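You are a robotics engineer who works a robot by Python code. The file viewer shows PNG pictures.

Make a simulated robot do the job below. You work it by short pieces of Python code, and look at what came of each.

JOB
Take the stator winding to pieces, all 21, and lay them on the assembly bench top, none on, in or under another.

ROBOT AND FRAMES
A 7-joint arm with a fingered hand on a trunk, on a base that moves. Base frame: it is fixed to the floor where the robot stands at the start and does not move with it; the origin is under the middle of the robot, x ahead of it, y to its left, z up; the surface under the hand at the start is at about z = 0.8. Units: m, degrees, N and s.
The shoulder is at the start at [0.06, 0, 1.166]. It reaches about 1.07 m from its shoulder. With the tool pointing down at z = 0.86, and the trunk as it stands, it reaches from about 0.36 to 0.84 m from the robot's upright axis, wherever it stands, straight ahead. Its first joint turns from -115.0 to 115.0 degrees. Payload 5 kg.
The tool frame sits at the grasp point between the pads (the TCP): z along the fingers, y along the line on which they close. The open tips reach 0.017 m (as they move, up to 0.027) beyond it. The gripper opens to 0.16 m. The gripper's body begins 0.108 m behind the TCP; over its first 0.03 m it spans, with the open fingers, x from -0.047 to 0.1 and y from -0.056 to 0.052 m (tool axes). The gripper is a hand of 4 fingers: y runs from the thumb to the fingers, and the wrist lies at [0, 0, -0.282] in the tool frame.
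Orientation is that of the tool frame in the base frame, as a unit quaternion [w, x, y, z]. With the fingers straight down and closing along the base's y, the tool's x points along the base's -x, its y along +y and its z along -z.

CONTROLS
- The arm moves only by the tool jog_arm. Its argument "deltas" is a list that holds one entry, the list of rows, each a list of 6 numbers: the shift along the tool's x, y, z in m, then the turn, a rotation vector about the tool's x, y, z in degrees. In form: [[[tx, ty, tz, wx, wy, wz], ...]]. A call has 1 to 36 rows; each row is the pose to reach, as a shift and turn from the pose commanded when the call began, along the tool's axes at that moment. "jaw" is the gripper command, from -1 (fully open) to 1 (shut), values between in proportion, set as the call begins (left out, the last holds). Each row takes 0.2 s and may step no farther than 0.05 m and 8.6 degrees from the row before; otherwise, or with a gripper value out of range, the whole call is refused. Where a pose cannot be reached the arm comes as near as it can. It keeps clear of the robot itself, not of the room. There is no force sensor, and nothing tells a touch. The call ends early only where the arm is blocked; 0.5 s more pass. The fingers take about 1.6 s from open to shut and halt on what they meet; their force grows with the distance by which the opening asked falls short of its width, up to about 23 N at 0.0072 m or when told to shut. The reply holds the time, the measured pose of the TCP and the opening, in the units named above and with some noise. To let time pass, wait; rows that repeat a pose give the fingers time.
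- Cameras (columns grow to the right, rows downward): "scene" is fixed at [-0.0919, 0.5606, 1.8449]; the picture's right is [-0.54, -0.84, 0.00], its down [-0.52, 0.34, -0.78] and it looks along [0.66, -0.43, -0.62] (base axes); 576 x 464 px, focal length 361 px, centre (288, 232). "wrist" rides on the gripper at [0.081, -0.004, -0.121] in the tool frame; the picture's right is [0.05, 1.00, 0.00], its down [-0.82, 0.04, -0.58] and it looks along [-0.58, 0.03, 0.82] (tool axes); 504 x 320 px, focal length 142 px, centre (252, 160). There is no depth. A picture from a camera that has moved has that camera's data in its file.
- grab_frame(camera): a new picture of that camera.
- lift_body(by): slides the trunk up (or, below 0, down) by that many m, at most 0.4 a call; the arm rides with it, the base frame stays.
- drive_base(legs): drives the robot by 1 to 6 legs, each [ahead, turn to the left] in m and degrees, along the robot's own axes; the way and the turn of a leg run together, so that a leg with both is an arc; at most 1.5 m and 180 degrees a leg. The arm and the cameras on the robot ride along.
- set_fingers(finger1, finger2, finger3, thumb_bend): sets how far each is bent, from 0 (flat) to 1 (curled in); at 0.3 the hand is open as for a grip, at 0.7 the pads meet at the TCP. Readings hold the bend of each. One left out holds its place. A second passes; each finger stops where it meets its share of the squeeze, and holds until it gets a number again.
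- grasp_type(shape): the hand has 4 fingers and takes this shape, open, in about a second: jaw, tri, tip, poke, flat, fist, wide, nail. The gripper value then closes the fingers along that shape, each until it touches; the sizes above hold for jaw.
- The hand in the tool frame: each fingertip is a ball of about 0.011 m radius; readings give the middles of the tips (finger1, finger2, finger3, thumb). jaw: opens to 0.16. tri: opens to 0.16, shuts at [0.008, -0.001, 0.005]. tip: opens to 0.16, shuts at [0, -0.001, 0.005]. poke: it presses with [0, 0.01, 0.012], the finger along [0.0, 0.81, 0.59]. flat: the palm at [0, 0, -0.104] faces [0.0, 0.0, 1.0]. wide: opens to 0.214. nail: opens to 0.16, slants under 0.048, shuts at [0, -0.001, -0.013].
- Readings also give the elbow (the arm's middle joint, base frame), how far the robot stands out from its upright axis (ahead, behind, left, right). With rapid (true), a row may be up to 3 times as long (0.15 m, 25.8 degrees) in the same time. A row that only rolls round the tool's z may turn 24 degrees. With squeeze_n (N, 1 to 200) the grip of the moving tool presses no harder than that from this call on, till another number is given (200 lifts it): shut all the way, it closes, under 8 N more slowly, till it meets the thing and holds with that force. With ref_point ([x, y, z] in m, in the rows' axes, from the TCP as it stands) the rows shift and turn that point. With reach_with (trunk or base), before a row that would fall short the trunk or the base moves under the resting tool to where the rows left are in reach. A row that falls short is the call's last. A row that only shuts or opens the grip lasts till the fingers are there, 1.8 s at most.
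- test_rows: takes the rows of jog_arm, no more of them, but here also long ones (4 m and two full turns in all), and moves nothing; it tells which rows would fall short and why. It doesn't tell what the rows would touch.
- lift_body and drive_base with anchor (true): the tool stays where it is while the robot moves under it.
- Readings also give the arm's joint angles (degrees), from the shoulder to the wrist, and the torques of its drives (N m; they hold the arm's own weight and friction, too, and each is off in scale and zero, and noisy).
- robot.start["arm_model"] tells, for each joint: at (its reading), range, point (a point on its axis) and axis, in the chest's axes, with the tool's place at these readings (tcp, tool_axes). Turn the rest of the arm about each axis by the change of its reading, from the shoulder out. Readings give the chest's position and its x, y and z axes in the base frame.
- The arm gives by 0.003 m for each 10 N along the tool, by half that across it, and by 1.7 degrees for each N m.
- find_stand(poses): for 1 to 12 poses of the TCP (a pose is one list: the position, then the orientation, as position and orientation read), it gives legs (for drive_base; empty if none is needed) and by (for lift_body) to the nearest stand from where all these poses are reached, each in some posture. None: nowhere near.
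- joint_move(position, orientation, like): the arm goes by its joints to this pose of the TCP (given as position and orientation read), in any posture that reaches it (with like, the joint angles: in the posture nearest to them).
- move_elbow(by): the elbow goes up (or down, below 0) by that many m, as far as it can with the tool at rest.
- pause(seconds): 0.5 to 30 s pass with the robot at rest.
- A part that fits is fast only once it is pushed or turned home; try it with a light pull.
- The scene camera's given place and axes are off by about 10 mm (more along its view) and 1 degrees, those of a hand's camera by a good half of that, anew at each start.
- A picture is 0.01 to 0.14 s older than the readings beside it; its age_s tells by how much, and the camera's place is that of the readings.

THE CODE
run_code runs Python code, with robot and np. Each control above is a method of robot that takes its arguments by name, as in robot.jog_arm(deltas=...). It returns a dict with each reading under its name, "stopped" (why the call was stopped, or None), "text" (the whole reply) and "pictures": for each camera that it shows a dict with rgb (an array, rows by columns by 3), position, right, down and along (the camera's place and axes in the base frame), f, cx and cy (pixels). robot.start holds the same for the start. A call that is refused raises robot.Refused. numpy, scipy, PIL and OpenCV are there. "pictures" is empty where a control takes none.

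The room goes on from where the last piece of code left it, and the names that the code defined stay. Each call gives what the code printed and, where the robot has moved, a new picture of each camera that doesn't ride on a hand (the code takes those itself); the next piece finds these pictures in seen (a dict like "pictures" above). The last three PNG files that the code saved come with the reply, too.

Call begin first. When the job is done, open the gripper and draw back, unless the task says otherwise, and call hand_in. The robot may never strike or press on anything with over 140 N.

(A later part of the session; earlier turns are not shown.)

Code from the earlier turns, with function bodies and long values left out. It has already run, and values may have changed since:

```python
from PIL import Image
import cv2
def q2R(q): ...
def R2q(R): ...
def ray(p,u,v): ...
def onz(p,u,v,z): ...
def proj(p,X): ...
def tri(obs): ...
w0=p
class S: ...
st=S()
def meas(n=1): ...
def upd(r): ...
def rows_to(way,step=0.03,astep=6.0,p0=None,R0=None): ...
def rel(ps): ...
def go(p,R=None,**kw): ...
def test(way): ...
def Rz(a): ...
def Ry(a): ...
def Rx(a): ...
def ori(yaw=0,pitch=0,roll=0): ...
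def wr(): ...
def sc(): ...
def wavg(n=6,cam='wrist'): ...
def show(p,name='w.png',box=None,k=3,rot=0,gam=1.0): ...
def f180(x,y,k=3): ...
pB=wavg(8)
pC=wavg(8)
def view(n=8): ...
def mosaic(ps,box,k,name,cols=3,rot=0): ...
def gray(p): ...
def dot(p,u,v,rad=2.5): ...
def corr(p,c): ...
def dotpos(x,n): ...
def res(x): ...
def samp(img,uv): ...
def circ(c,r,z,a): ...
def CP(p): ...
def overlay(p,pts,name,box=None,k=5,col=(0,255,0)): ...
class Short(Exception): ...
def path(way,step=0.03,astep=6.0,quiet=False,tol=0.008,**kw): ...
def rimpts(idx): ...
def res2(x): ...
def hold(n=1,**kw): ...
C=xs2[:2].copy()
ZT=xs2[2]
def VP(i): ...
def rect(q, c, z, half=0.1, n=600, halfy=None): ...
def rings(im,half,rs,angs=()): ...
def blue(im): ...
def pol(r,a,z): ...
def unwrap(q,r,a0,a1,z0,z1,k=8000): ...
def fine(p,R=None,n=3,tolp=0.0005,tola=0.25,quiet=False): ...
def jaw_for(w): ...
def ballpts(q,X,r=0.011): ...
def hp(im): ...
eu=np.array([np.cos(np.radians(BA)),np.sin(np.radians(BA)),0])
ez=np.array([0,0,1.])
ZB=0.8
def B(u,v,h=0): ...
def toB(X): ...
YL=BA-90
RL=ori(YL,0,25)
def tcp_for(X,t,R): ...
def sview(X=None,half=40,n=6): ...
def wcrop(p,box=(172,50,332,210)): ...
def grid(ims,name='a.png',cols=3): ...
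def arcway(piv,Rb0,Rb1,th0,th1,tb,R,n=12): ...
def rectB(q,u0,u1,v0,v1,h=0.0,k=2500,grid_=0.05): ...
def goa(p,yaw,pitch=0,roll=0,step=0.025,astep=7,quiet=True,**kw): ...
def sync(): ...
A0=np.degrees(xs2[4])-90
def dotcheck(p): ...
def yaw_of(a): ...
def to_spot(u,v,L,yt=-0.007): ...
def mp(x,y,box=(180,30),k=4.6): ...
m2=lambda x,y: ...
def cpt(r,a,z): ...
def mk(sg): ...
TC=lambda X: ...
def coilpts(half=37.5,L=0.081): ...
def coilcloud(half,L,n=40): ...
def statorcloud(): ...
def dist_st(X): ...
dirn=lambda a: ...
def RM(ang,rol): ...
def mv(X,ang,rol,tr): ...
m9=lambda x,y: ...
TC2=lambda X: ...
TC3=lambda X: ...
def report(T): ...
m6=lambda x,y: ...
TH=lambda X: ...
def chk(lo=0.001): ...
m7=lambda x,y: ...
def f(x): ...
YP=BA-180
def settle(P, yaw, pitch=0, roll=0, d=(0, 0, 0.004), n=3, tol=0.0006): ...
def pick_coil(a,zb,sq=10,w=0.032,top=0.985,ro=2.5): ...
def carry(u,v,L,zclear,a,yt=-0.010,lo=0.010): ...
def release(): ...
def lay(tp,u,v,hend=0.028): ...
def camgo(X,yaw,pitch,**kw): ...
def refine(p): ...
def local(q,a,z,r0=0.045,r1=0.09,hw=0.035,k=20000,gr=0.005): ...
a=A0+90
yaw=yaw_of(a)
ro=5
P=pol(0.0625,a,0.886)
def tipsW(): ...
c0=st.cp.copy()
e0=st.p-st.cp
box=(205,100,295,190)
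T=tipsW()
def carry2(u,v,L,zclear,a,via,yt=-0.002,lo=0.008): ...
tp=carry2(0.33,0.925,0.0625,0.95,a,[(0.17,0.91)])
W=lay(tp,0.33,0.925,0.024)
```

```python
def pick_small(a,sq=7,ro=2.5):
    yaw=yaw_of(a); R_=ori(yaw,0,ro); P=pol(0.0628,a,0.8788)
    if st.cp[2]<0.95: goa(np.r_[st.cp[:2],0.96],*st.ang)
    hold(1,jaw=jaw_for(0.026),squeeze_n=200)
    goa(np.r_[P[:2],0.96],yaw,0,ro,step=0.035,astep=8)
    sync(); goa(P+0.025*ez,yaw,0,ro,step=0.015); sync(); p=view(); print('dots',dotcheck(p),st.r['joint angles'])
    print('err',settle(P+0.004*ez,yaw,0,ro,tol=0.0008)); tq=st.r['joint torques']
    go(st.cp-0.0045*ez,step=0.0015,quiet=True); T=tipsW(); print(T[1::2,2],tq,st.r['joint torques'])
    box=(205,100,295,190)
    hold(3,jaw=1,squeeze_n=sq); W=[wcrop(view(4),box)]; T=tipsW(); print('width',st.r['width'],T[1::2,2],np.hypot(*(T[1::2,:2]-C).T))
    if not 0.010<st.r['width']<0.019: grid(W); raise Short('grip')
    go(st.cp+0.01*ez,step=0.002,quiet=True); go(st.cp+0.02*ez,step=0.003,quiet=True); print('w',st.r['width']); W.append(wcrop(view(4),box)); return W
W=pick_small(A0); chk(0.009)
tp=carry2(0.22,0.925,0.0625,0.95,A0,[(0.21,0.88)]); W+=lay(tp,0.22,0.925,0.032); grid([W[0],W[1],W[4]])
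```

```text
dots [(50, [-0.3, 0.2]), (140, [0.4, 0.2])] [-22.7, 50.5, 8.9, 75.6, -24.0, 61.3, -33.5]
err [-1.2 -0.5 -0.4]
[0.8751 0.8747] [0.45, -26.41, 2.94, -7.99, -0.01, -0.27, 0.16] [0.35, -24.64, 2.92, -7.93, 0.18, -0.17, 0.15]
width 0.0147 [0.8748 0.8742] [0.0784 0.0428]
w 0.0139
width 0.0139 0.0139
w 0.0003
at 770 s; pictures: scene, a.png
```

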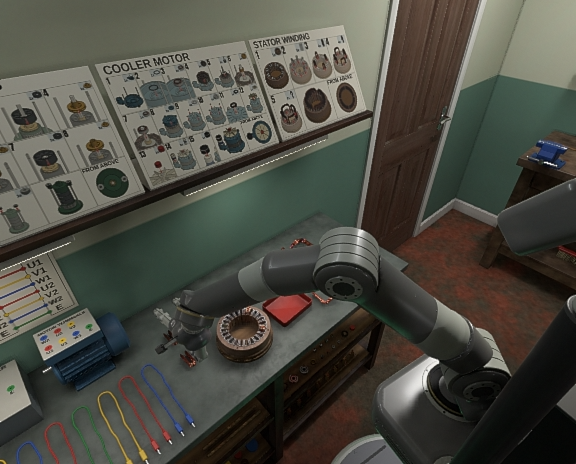

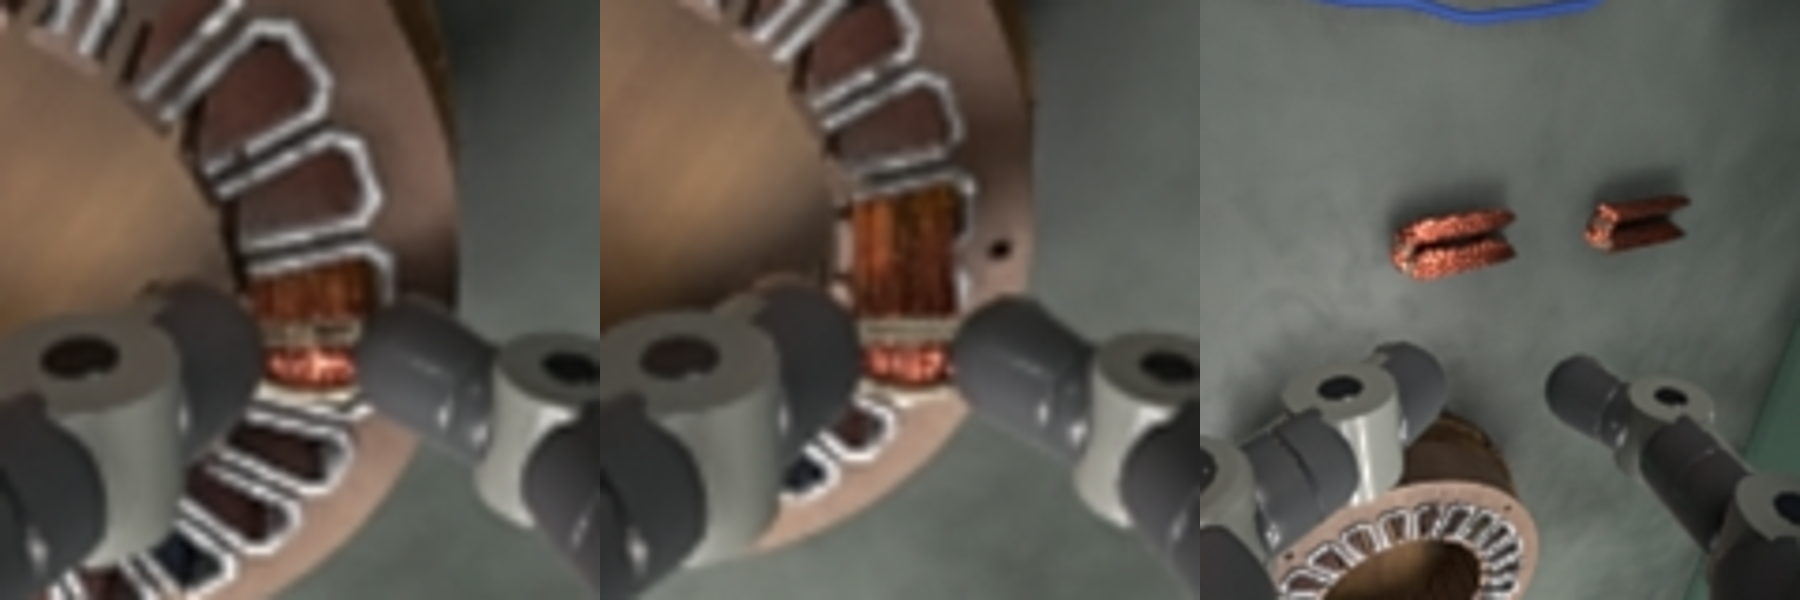

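```python
def lay_s(tp,u,v,hend=0.026):
    go(tp+0.001*ez,RL,step=0.003,quiet=True); hold(1,jaw=1,squeeze_n=2)
    go(st.cp+0.005*RL[:,2],step=0.001,quiet=True); print('w',st.r['width'])
    W=[wcrop(view(4))]
    piv=B(u,v); tb=np.array([0,-0.001,0.005]); d=st.cp+st.cR@tb-piv; Rb=np.hypot(d@eu,d[2]); th0=np.degrees(np.arctan2(-d@eu,d[2]))
    path(arcway(piv,Rb,Rb-0.002,th0,45,tb,RL,9),quiet=True); print('w',st.r['width'])
    if st.r['width']>0.001: path(arcway(piv,Rb-0.002,Rb-0.002,45,np.degrees(np.arccos(hend/(Rb-0.002))),tb,RL,7),quiet=True); print('w',st.r['width'])
    W.append(wcrop(view(4))); W.append(release()); return W
W=pick_small(A0+270); chk(0.009)
tp=carry2(0.27,0.105,0.0625,0.95,A0+270,[(0.2,0.45)]); W+=lay_s(tp,0.27,0.105); grid([W[1],W[3],W[4]])
```

```text
dots [(50, [-0.2, 0.8]), (320, [-0.2, 0.4])] [-31.8, 47.1, -14.0, 83.3, -5.0, 57.9, 41.0]
err [-1.5  0.8 -0.2]
[0.8749 0.874 ] [0.89, -25.37, -0.93, -7.75, -0.07, -0.29, 0.03] [0.4, -23.56, -0.78, -6.15, -0.01, -0.09, 0.21]
width 0.0149 [0.8749 0.8744] [0.0808 0.0443]
w 0.0146
width 0.0146 0.015
w 0.0147
w 0.0146
w 0.0169
at 819 s; pictures: scene, a.png
```

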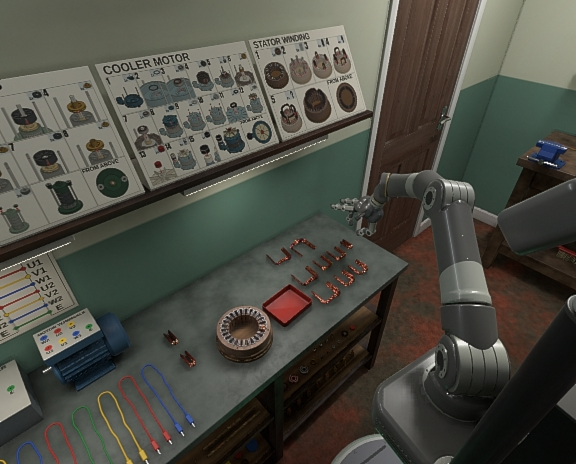

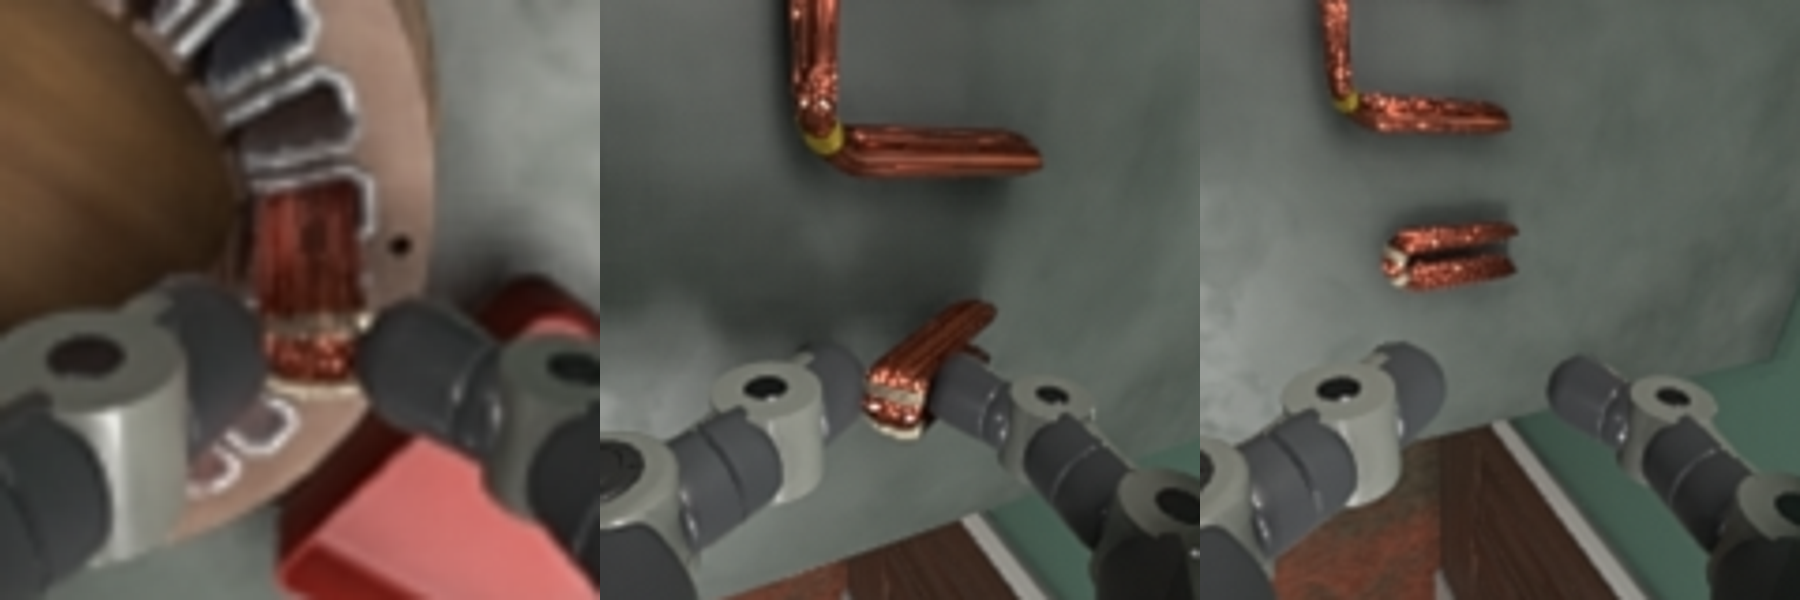

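```python
W=pick_small(A0+180); chk(0.009)
tp=carry2(0.15,0.105,0.0625,0.95,A0+180,[(0.15,0.45)]); W+=lay_s(tp,0.15,0.105); grid([W[1],W[3],W[4]])
```

```text
dots [(230, [-0.5, 0.5]), (320, [-0.2, 0.5])] [-54.5, 46.1, -41.2, 98.6, 19.5, 60.6, 112.3]
err [-0.8  0.6  0.1]
[0.875  0.8748] [1.02, -20.9, -4.46, -5.8, -0.01, -0.05, 0.02] [0.81, -19.91, -4.55, -5.24, 0.02, -0.07, 0.14]
width 0.0145 [0.8735 0.8741] [0.0767 0.0417]
w 0.014
width 0.014 0.0137
w 0.0134
w 0.0131
w 0.0116
at 871 s; pictures: scene, a.png
```

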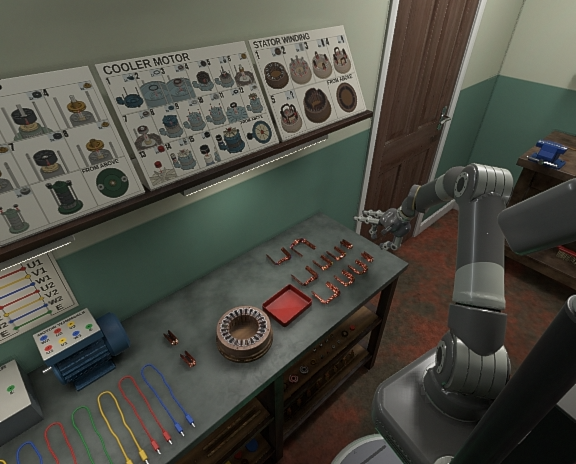

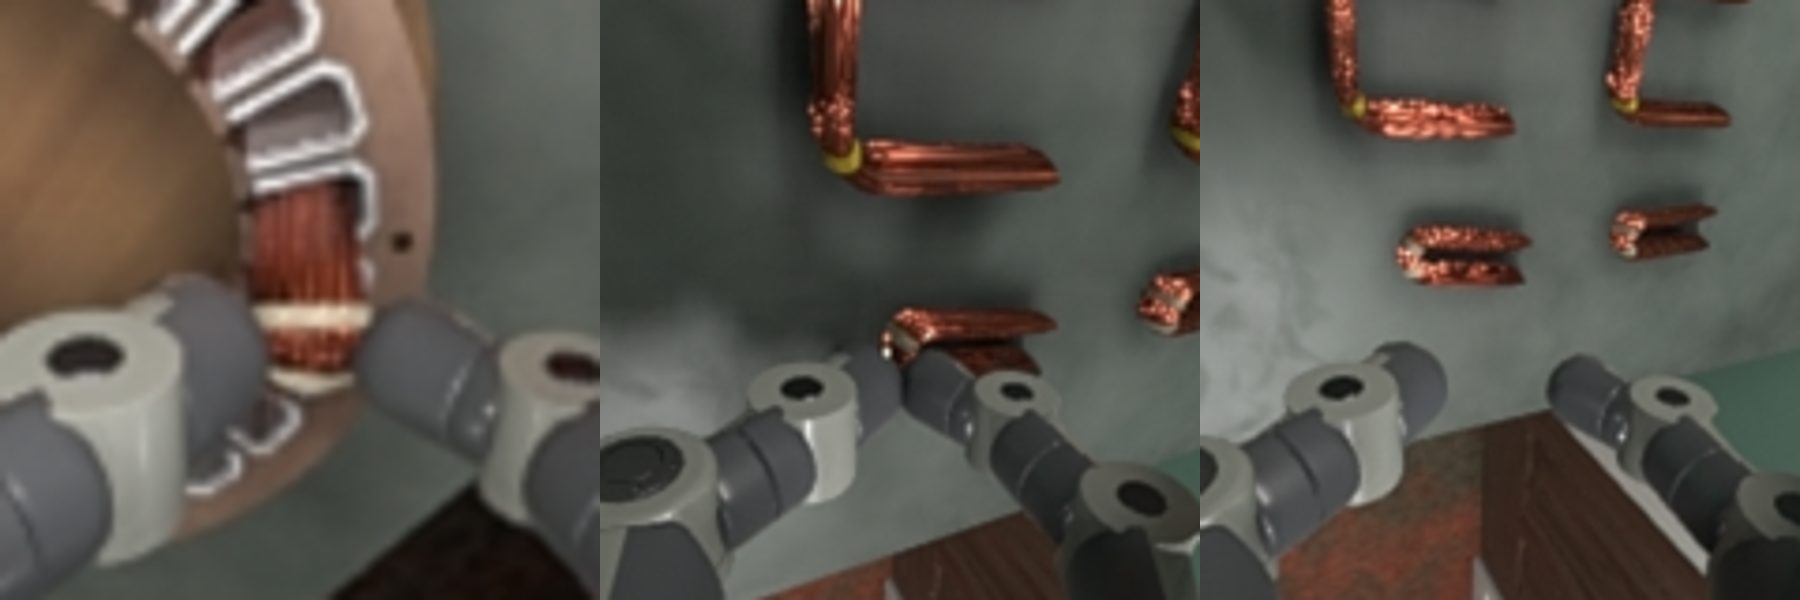

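```python
qB,qC=CP(pB),CP(pC)
fB=lambda x,y:f180(x,y); fC=lambda x,y:(420-x/5,200-y/5)
pts=[tri([(qB,*fB(*a)),(qC,*fC(*b))]) for a,b in [((441,668),(452,273)),((626,678),(741,283)),((815,688),(1038,296)),((1011,700),(1340,310)),((918,697),(1192,305)),((585,738),(735,365))][:5]]
for x in pts: print(x)
P1=pts[0][0]; ex_=pts[3][0]-P1; ex_/=np.linalg.norm(ex_)
top=tri([(qB,*fB(672,486)),(qC,*fC(790,17))])[0]; ey_=top-pts[1][0]; ey_-=ex_*(ey_@ex_); ey_/=np.linalg.norm(ey_); print(ex_,ey_)
def rectP(q,x0,x1,y0,y1,k=5000):
    xs_,ys_=np.meshgrid(np.arange(x0,x1,1/k),np.arange(y1,y0,-1/k)); X=P1+xs_[...,None]*ex_+ys_[...,None]*ey_
    uv=proj(q,X).astype(np.float32)-.5; return cv2.remap(q['rgb'],uv[...,0],uv[...,1],cv2.INTER_CUBIC)
Image.fromarray(np.vstack([rectP(q,0,0.33,0,0.115) for q in(qB,qC)])).save('a.png')
goa(B(0.15,0.4,0.17),-40,0,0); upd(robot.grasp_type(shape='wide')); hold(1,jaw=-1,squeeze_n=200)
goa(np.r_[C,0.95]+0.03*eu,10,0,0); camgo(np.r_[C,1.01]-0.04*eu,10,0); pT=view(16); qT=refine(pT)
Image.fromarray(rect(qT,C,0.8655,0.095,1100)).save('b.png')
```

```text
(array([0.8801, 0.0122, 1.4954]), [array([-0.3304, -0.1451]), array([0.3018, 0.1584])])
(array([ 0.8984, -0.0882,  1.4961]), [array([0.0949, 0.0605]), array([-0.0901, -0.056 ])])
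(array([ 0.918 , -0.1881,  1.496 ]), [array([0.0866, 0.0625]), array([-0.0848, -0.0494])])
(array([ 0.9379, -0.289 ,  1.4953]), [array([0.5165, 0.3035]), array([-0.5021, -0.207 ])])
(array([ 0.9286, -0.2407,  1.4946]), [array([0.8066, 0.5124]), array([-0.7867, -0.3696])])
[ 0.1883 -0.9821 -0.0001] [0.5448 0.1044 0.832 ]
at 880 s; pictures: scene, a.png, b.png
```

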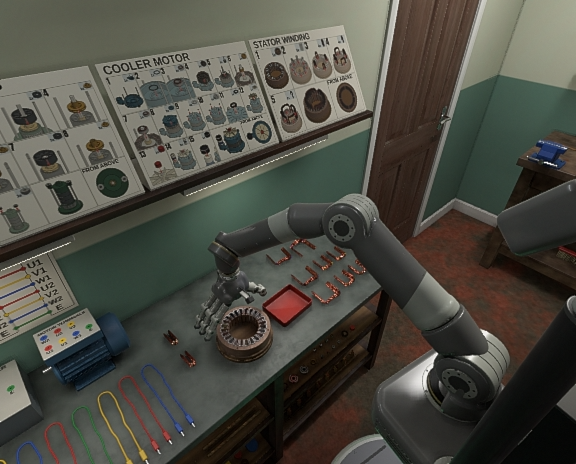

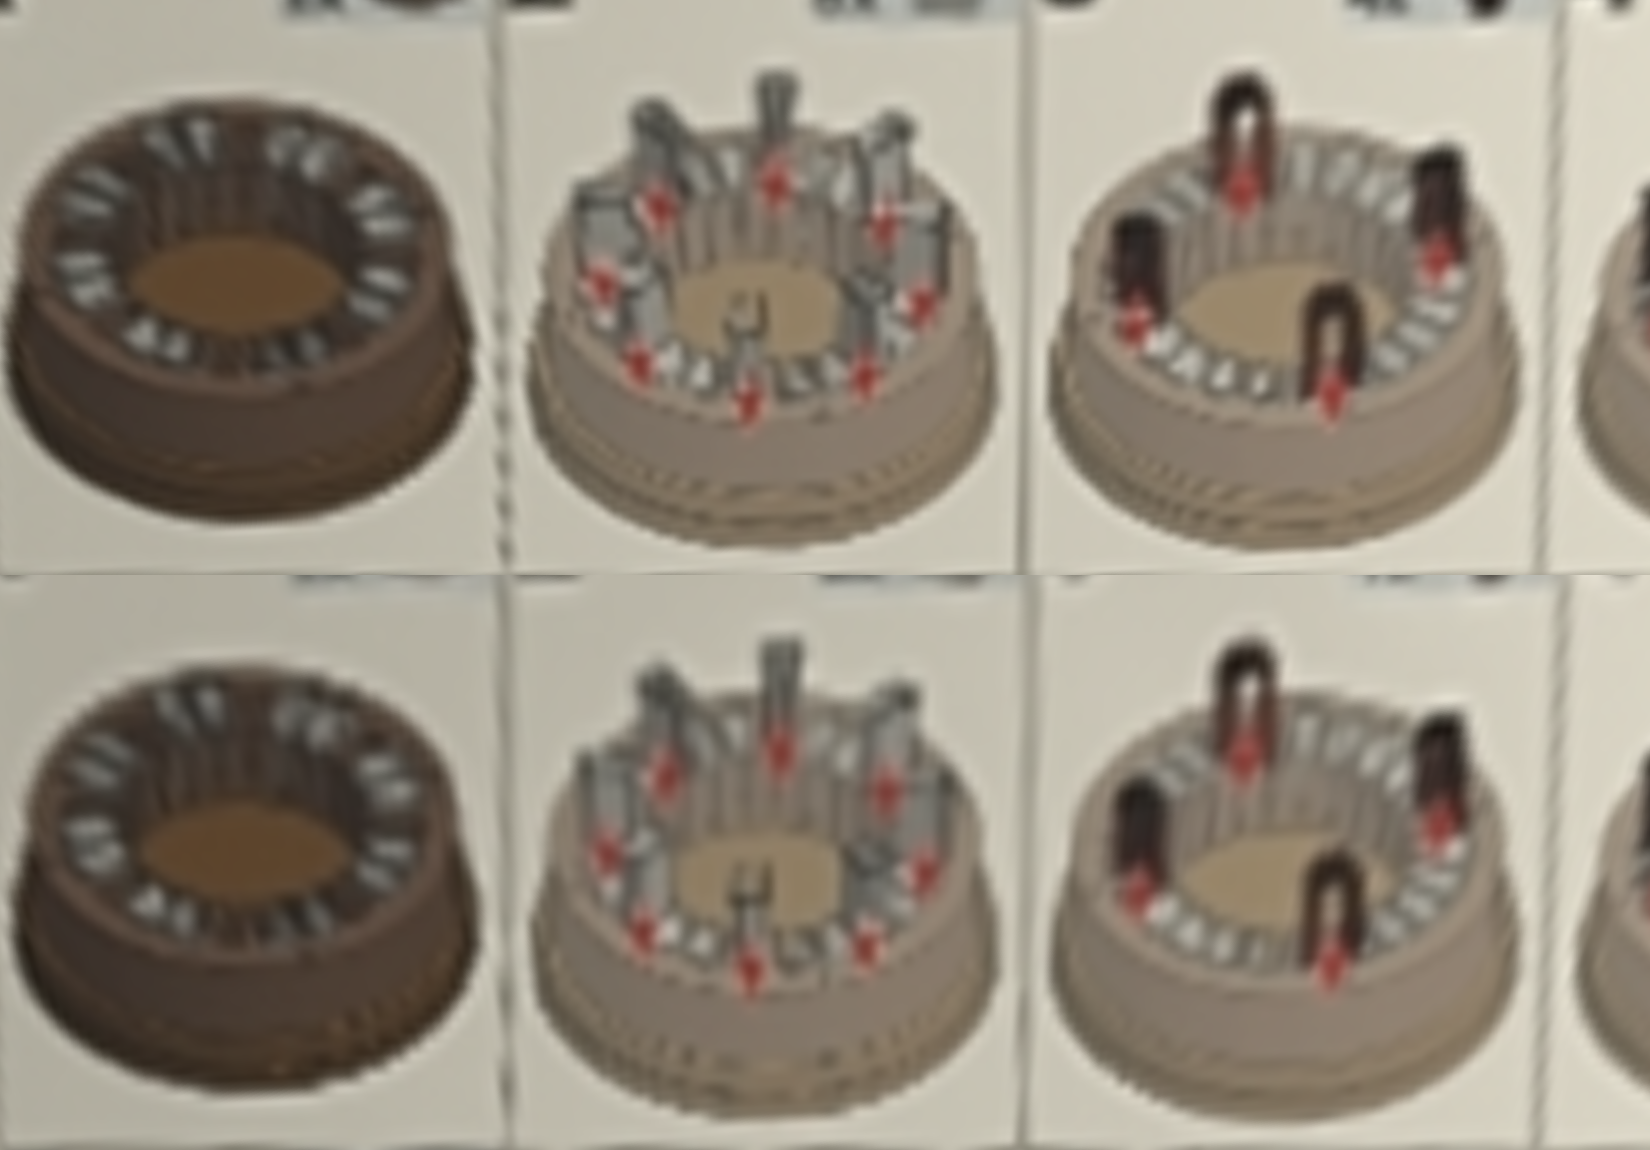

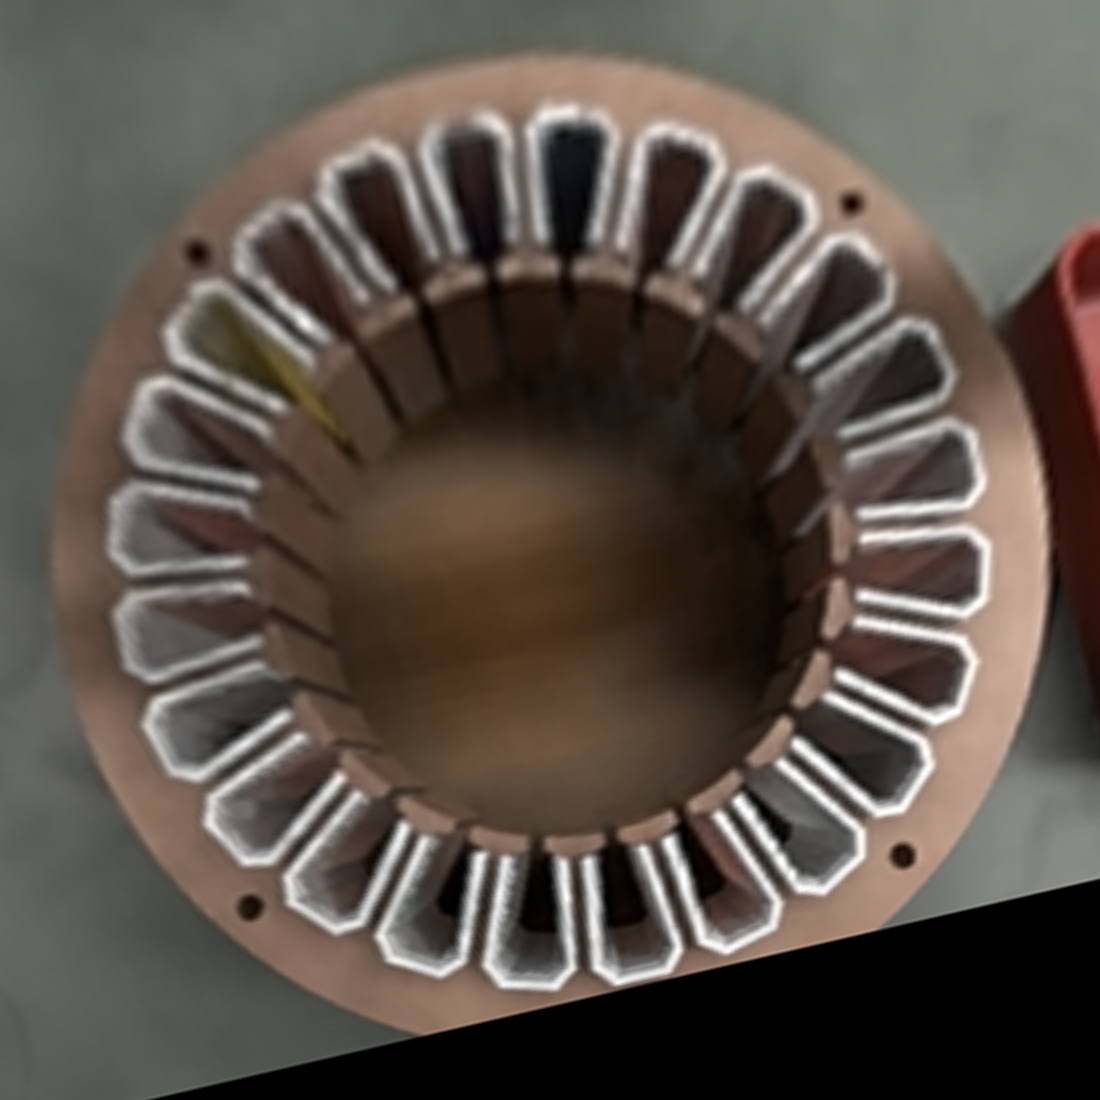

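```python
goa(np.r_[C,0.95],27,0,0); upd(robot.grasp_type(shape='nail')); hold(3,jaw=jaw_for(0.024),squeeze_n=200); print(st.r['width'],st.r['fingertips'])
a=A0+67.5; yaw=a-90
def loc(X,a): d=np.atleast_2d(X)-np.r_[C,ZT]; return np.stack([d@dirn(a),d@dirn(a+90),d[:,2]],1)*1000
def tq(n=3):
    T=[]
    for i in range(n): upd(robot.pause(seconds=0.5)); T.append(st.r['joint torques'])
    return np.mean(T,0)
goa(pol(0.066,a,0.89),yaw); sync(); print(settle(pol(0.066,a,0.869),yaw)); p=view(); print(dotcheck(p)); print(loc(tipsW()[1::2],a))
c0=st.cp.copy(); e0=st.p-st.cp; t0=tq()
W=[wcrop(p,(202,110,302,210))]
for i in range(1,12):
    go(c0-0.001*i*ez,quiet=True); t=tq(2)-t0; dz=(st.p-st.cp-e0)[2]*1000
    print(i,'tcp h %.1f dz %.1f'%((st.p[2]-ZT)*1000,dz),loc(tipsW()[1::2],a).round(1).tolist(),t[[1,3]].round(1))
    if t[1]>2.2: break
W.append(wcrop(view(),(202,110,302,210))); grid(W)
```

```text
0.0221 [[0.03, 0.125, -0.0151], [0.0, 0.0217, -0.0121], [-0.0302, 0.1208, -0.012], [-0.0006, -0.0256, -0.0138]]
[-1.  -0.8 -0.6]
[(140, [-0.3, -0.5]), (230, [-0.6, 0.4])]
[[87.8367  1.1439 17.1903]
 [40.2391  0.7148 20.1133]]
1 tcp h 3.2 dz -2.1 [[86.3, 0.6, 14.1], [38.7, 0.3, 17.0]] [ 0.2 -0.2]
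2 tcp h 3.0 dz -1.3 [[88.7, 1.1, 13.9], [41.1, 0.7, 16.8]] [0.2 0.2]
3 tcp h 3.8 dz 0.5 [[87.3, -0.7, 14.7], [39.7, -1.2, 17.6]] [-0.4 -0.3]
4 tcp h 3.2 dz 0.9 [[87.7, -0.8, 14.1], [40.1, -1.3, 17.0]] [-0.3 -0. ]
5 tcp h 1.0 dz -0.3 [[88.2, -0.6, 11.9], [40.5, -1.1, 14.8]] [-0.4  0.2]
6 tcp h 0.7 dz 0.4 [[87.8, 0.1, 11.6], [40.2, -0.3, 14.5]] [0.2 0.7]
7 tcp h -1.3 dz -0.6 [[86.0, -1.0, 10.7], [38.4, -1.6, 12.5]] [-0.4 -0.2]
8 tcp h -1.5 dz 0.2 [[86.2, 0.7, 10.5], [38.6, 0.0, 12.3]] [ 0.1 -0.2]
9 tcp h -1.0 dz 1.7 [[88.2, -0.1, 11.0], [42.3, 0.2, 12.6]] [1.4 0.5]
10 tcp h -0.9 dz 2.8 [[88.5, -0.1, 11.3], [42.3, 0.1, 12.7]] [1.8 0.4]
11 tcp h -0.9 dz 3.8 [[88.7, -0.1, 11.4], [41.5, -0.1, 13.4]] [2.7 0.8]
at 912 s; pictures: scene, a.png
```

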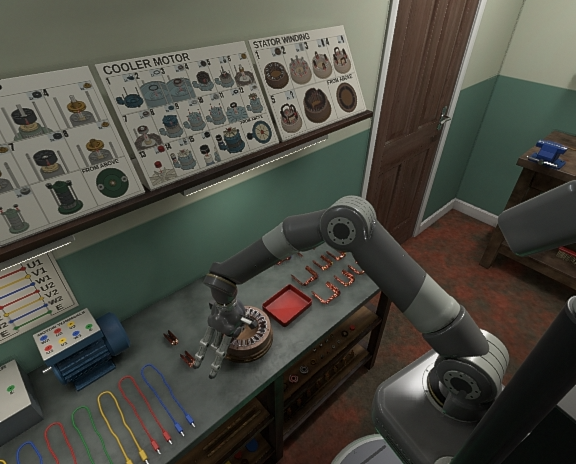

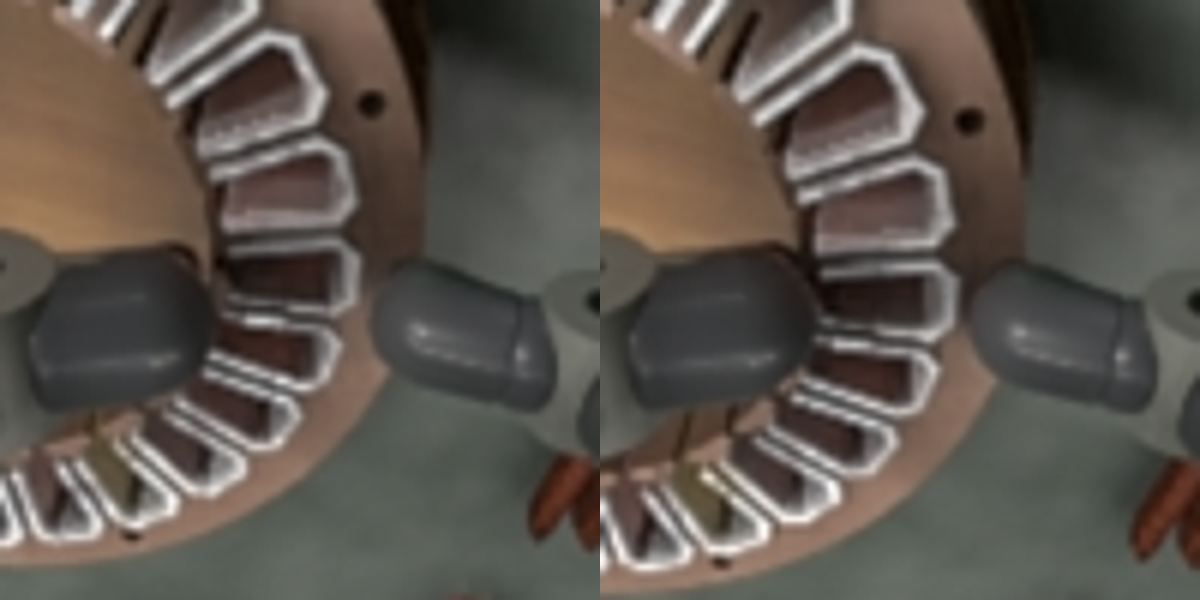

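```python
box=(202,110,302,210)
def rep(tag=''): print(tag,'w %.1f'%(st.r['width']*1000),'tcp h %.1f'%((st.p[2]-ZT)*1000),loc(tipsW()[1::2],a).round(1).tolist(),(np.array(st.r['joint torques'])-t0)[[1,3]].round(1))
go(st.cp+0.0015*ez,quiet=True); rep('eased')
hold(4,jaw=1,squeeze_n=5); W=[wcrop(view(),box)]; rep('shut')
for i in range(3):
    go(st.cp+0.003*ez,step=0.0015,quiet=True); rep('up')
    W.append(wcrop(view(),box))
grid(W,cols=2)
```

```text
eased w 24.2 tcp h -0.9 [[88.9, -0.2, 11.2], [39.5, -0.1, 11.7]] [2.4 1.2]
shut w 17.6 tcp h -1.9 [[81.9, -0.8, 10.5], [39.7, -0.6, 11.5]] [1.4 0.8]
up w 15.7 tcp h -0.2 [[82.0, 0.9, 11.7], [42.7, 0.9, 13.7]] [-0.3  0.3]
up w 14.6 tcp h 1.6 [[82.9, 1.0, 13.1], [43.6, -0.2, 16.1]] [-0.7 -0.7]
up w 14.1 tcp h 4.9 [[81.1, 1.4, 16.1], [43.4, 1.0, 19.4]] [-1.9 -0.4]
at 918 s; pictures: scene, a.png
```

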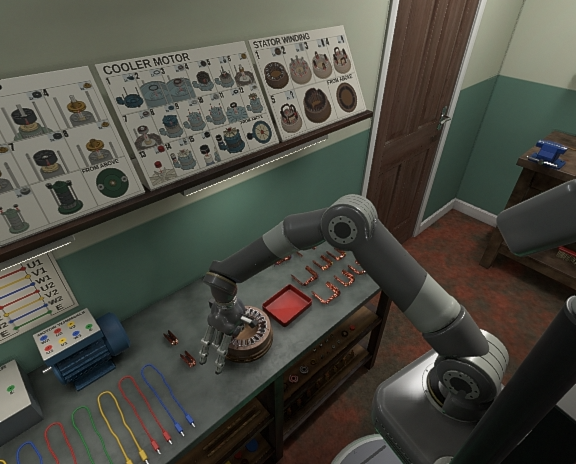

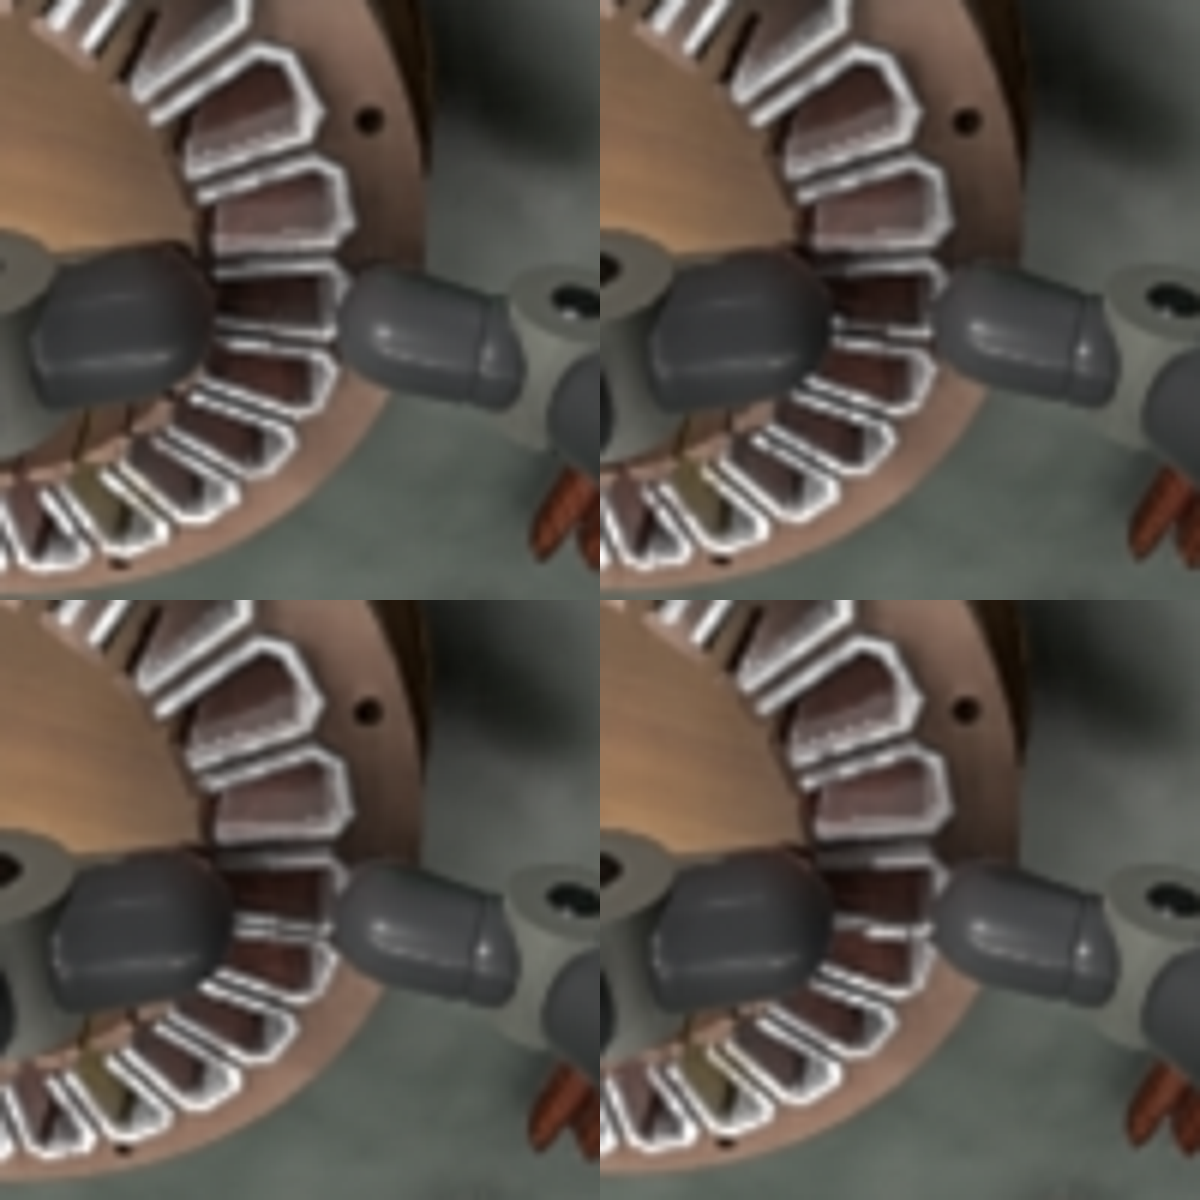

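```python
W=[]
for i in range(4):
    go(st.cp+0.005*ez,step=0.002,quiet=True); rep('up')
    W.append(wcrop(view(),box))
    if st.r['width']<0.008: break
grid(W,cols=2)
```

```text
up w 14.2 tcp h 8.9 [[81.9, -0.2, 20.1], [44.2, -0.5, 23.4]] [-0.2 -0.8]
up w 14.1 tcp h 16.7 [[81.4, -0.2, 27.9], [43.7, -0.4, 31.2]] [-0.5 -0.8]
up w 14.1 tcp h 20.2 [[81.1, 0.7, 32.5], [43.0, -0.2, 34.7]] [-0.2 -0.7]
up w 14.1 tcp h 24.4 [[82.5, -0.5, 36.7], [43.6, -1.4, 38.5]] [ 0.5 -0.3]
at 924 s; pictures: scene, a.png
```

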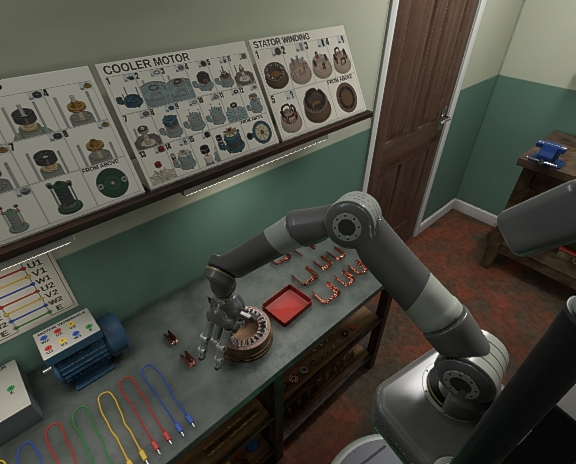

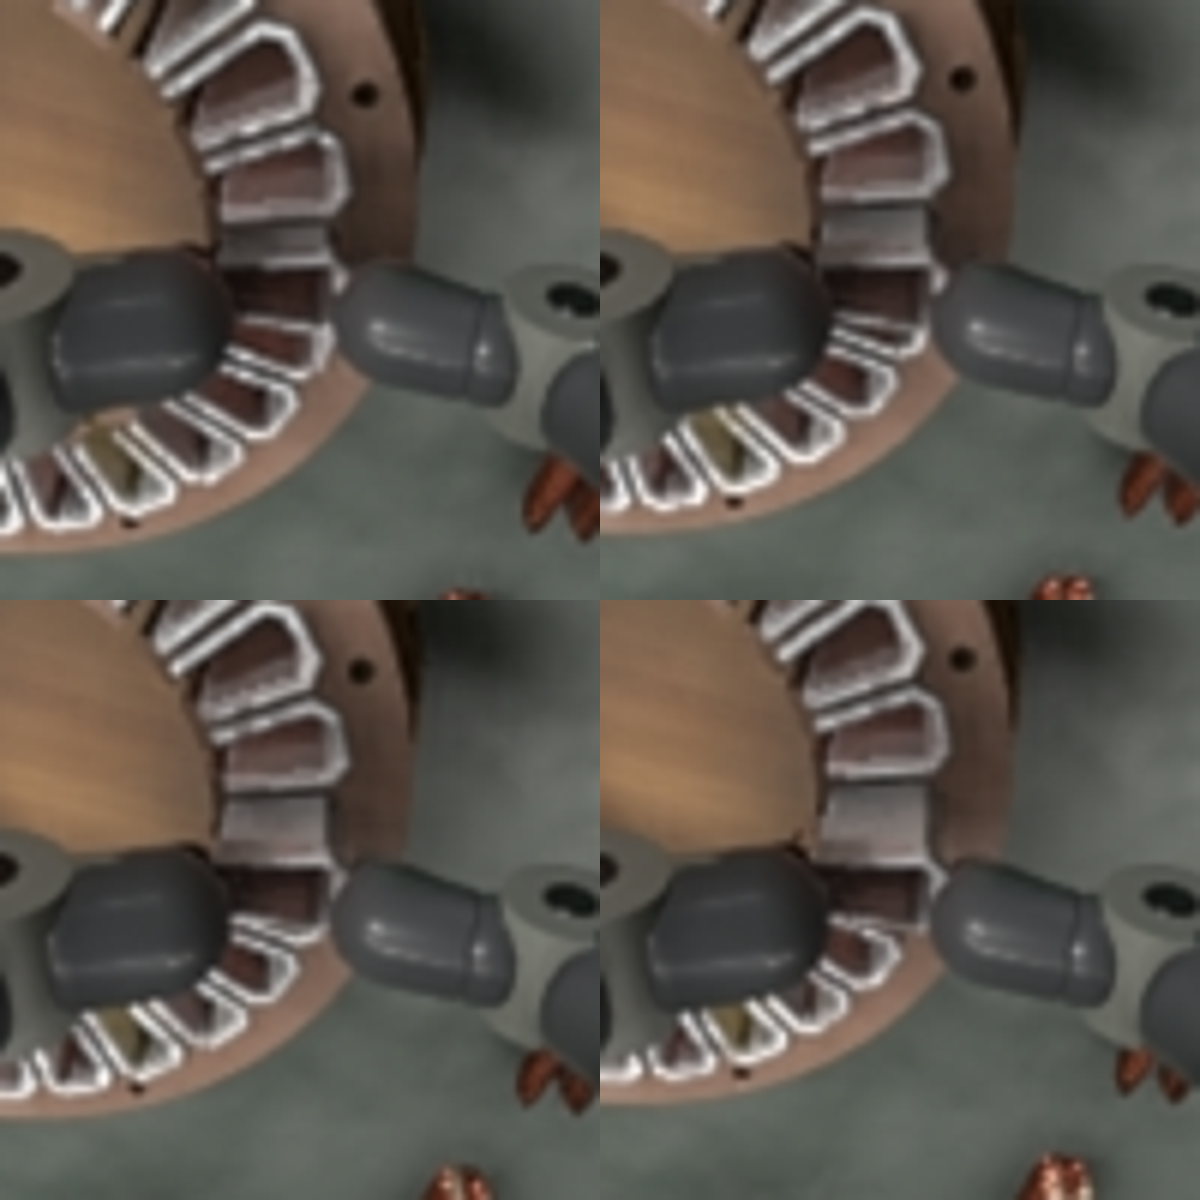

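```python
W=[]
go(st.cp+0.02*ez,step=0.002,quiet=True); rep('up'); W.append(wcrop(view(),box))
go(st.cp+0.018*ez,step=0.002,quiet=True); rep('up'); W.append(wcrop(view(),box)); chk(0.008)
goa(st.cp+0.05*dirn(100),yaw,step=0.008); rep('out'); p=view(12); W.append(wcrop(p,box)); grid(W)
q=CP(p)
for L in(0.002,0.04,0.045,0.05): print(L,(proj(q,st.p+st.R@np.array([0.007,0,L]))-box[:2])*6)
```

```text
up w 14.1 tcp h 45.1 [[81.0, 0.3, 57.4], [42.1, -0.6, 59.2]] [ 0.5 -0.6]
up w 14.1 tcp h 64.0 [[81.3, 0.4, 76.3], [42.4, -0.6, 78.1]] [ 0.5 -0.6]
out w 14.1 tcp h 62.7 [[129.6, -13.8, 75.0], [90.7, -14.8, 76.9]] [ 0.4 -1.6]
0.002 [287.7632 237.2683]
0.04 [288.8083 142.0768]
0.045 [288.919  131.9907]
0.05 [289.0248 122.3514]
at 932 s; pictures: scene, a.png
```

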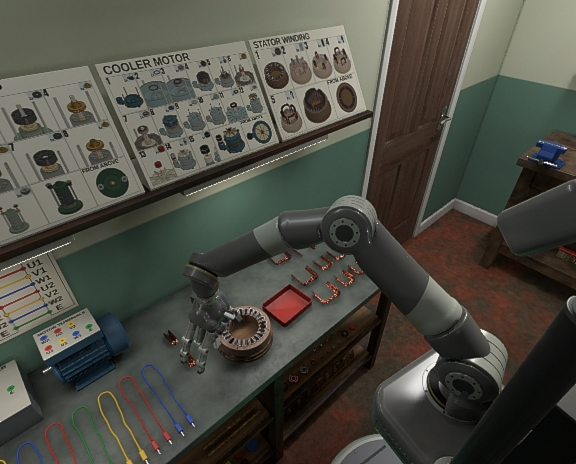

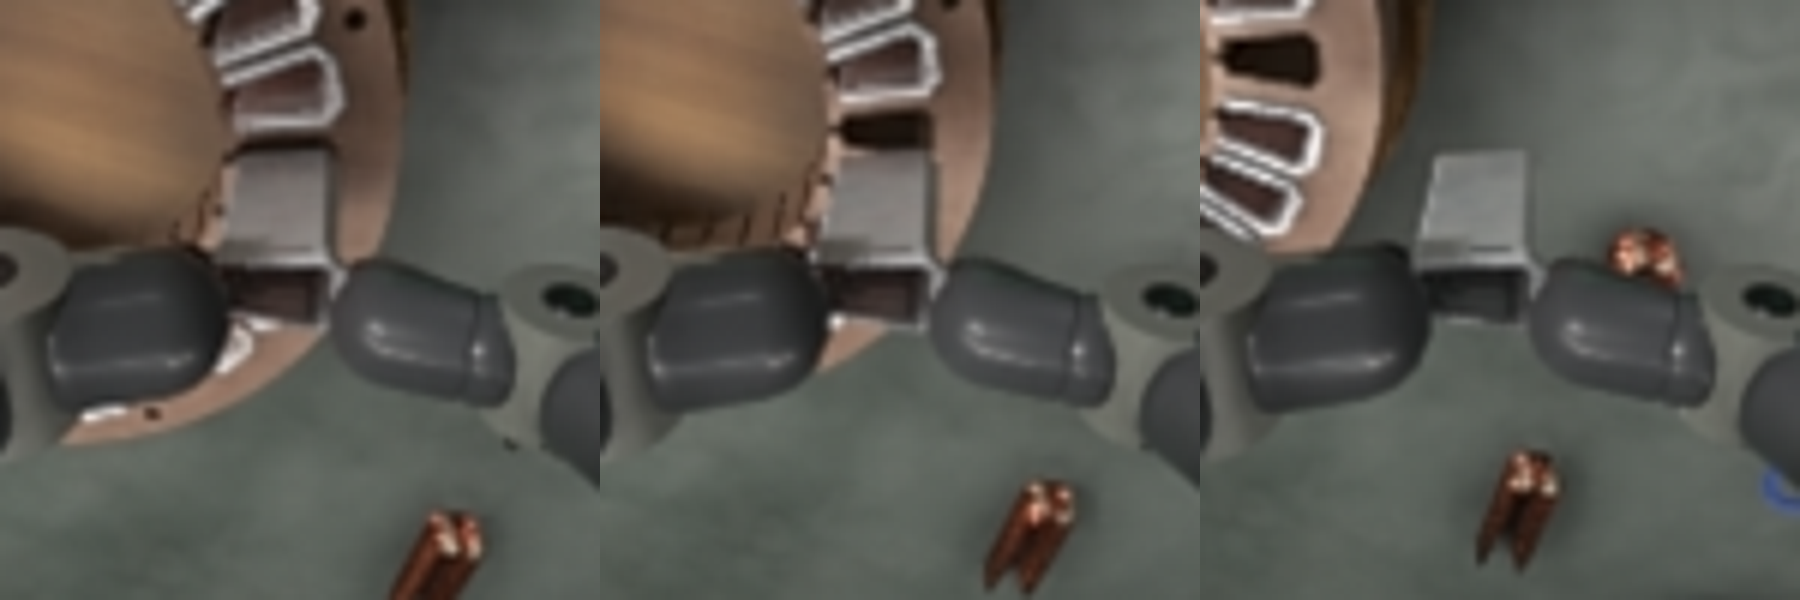

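```python
RN=ori(YP,-35,6)
def lay_liner(u,v,via,Ll=0.039):
    y0=st.ang[0]
    for i,(uu,vv) in enumerate(via):
        mid=B(uu,vv,0.125); goa(mid,y0+(YP-y0)*(i+1)/len(via),0,0,step=0.015,astep=6); chk(0.008)
    foot=np.array([-0.0065,-0.005,Ll]); tp=B(u,v)-RN@foot
    goa(tp+0.05*ez,YP,-35,6,step=0.015,astep=5); chk(0.008); sync()
    goa(tp+0.008*ez,YP,-35,6,step=0.01); sync(); W=[wcrop(view(4),(182,80,322,220))]; t0=tq(1)
    goa(tp,YP,-35,6,step=0.002); hold(1,jaw=1,squeeze_n=2)
    goa(tp-0.006*ez-0.006*eu,YP,-35,6,step=0.0015); print('w',st.r['width'],'h',st.p[2]-ZB,(tq(1)-t0)[[1,3]]); W.append(wcrop(view(4),(182,80,322,220)))
    hold(2,jaw=jaw_for(0.022)); hold(2,jaw=jaw_for(0.032))
    go(st.cp+0.02*ez,step=0.005,quiet=True); go(st.cp+0.04*ez-0.02*eu,step=0.02,quiet=True); W.append(wcrop(view(4),(182,80,322,220)))
    return W
W=lay_liner(0.42,0.82,[(0.24,0.84),(0.30,0.82)]); grid(W)
```

```text
w 0.0143 h 0.033399999999999985 [ 0.51 -0.45]
at 956 s; pictures: scene, a.png
```

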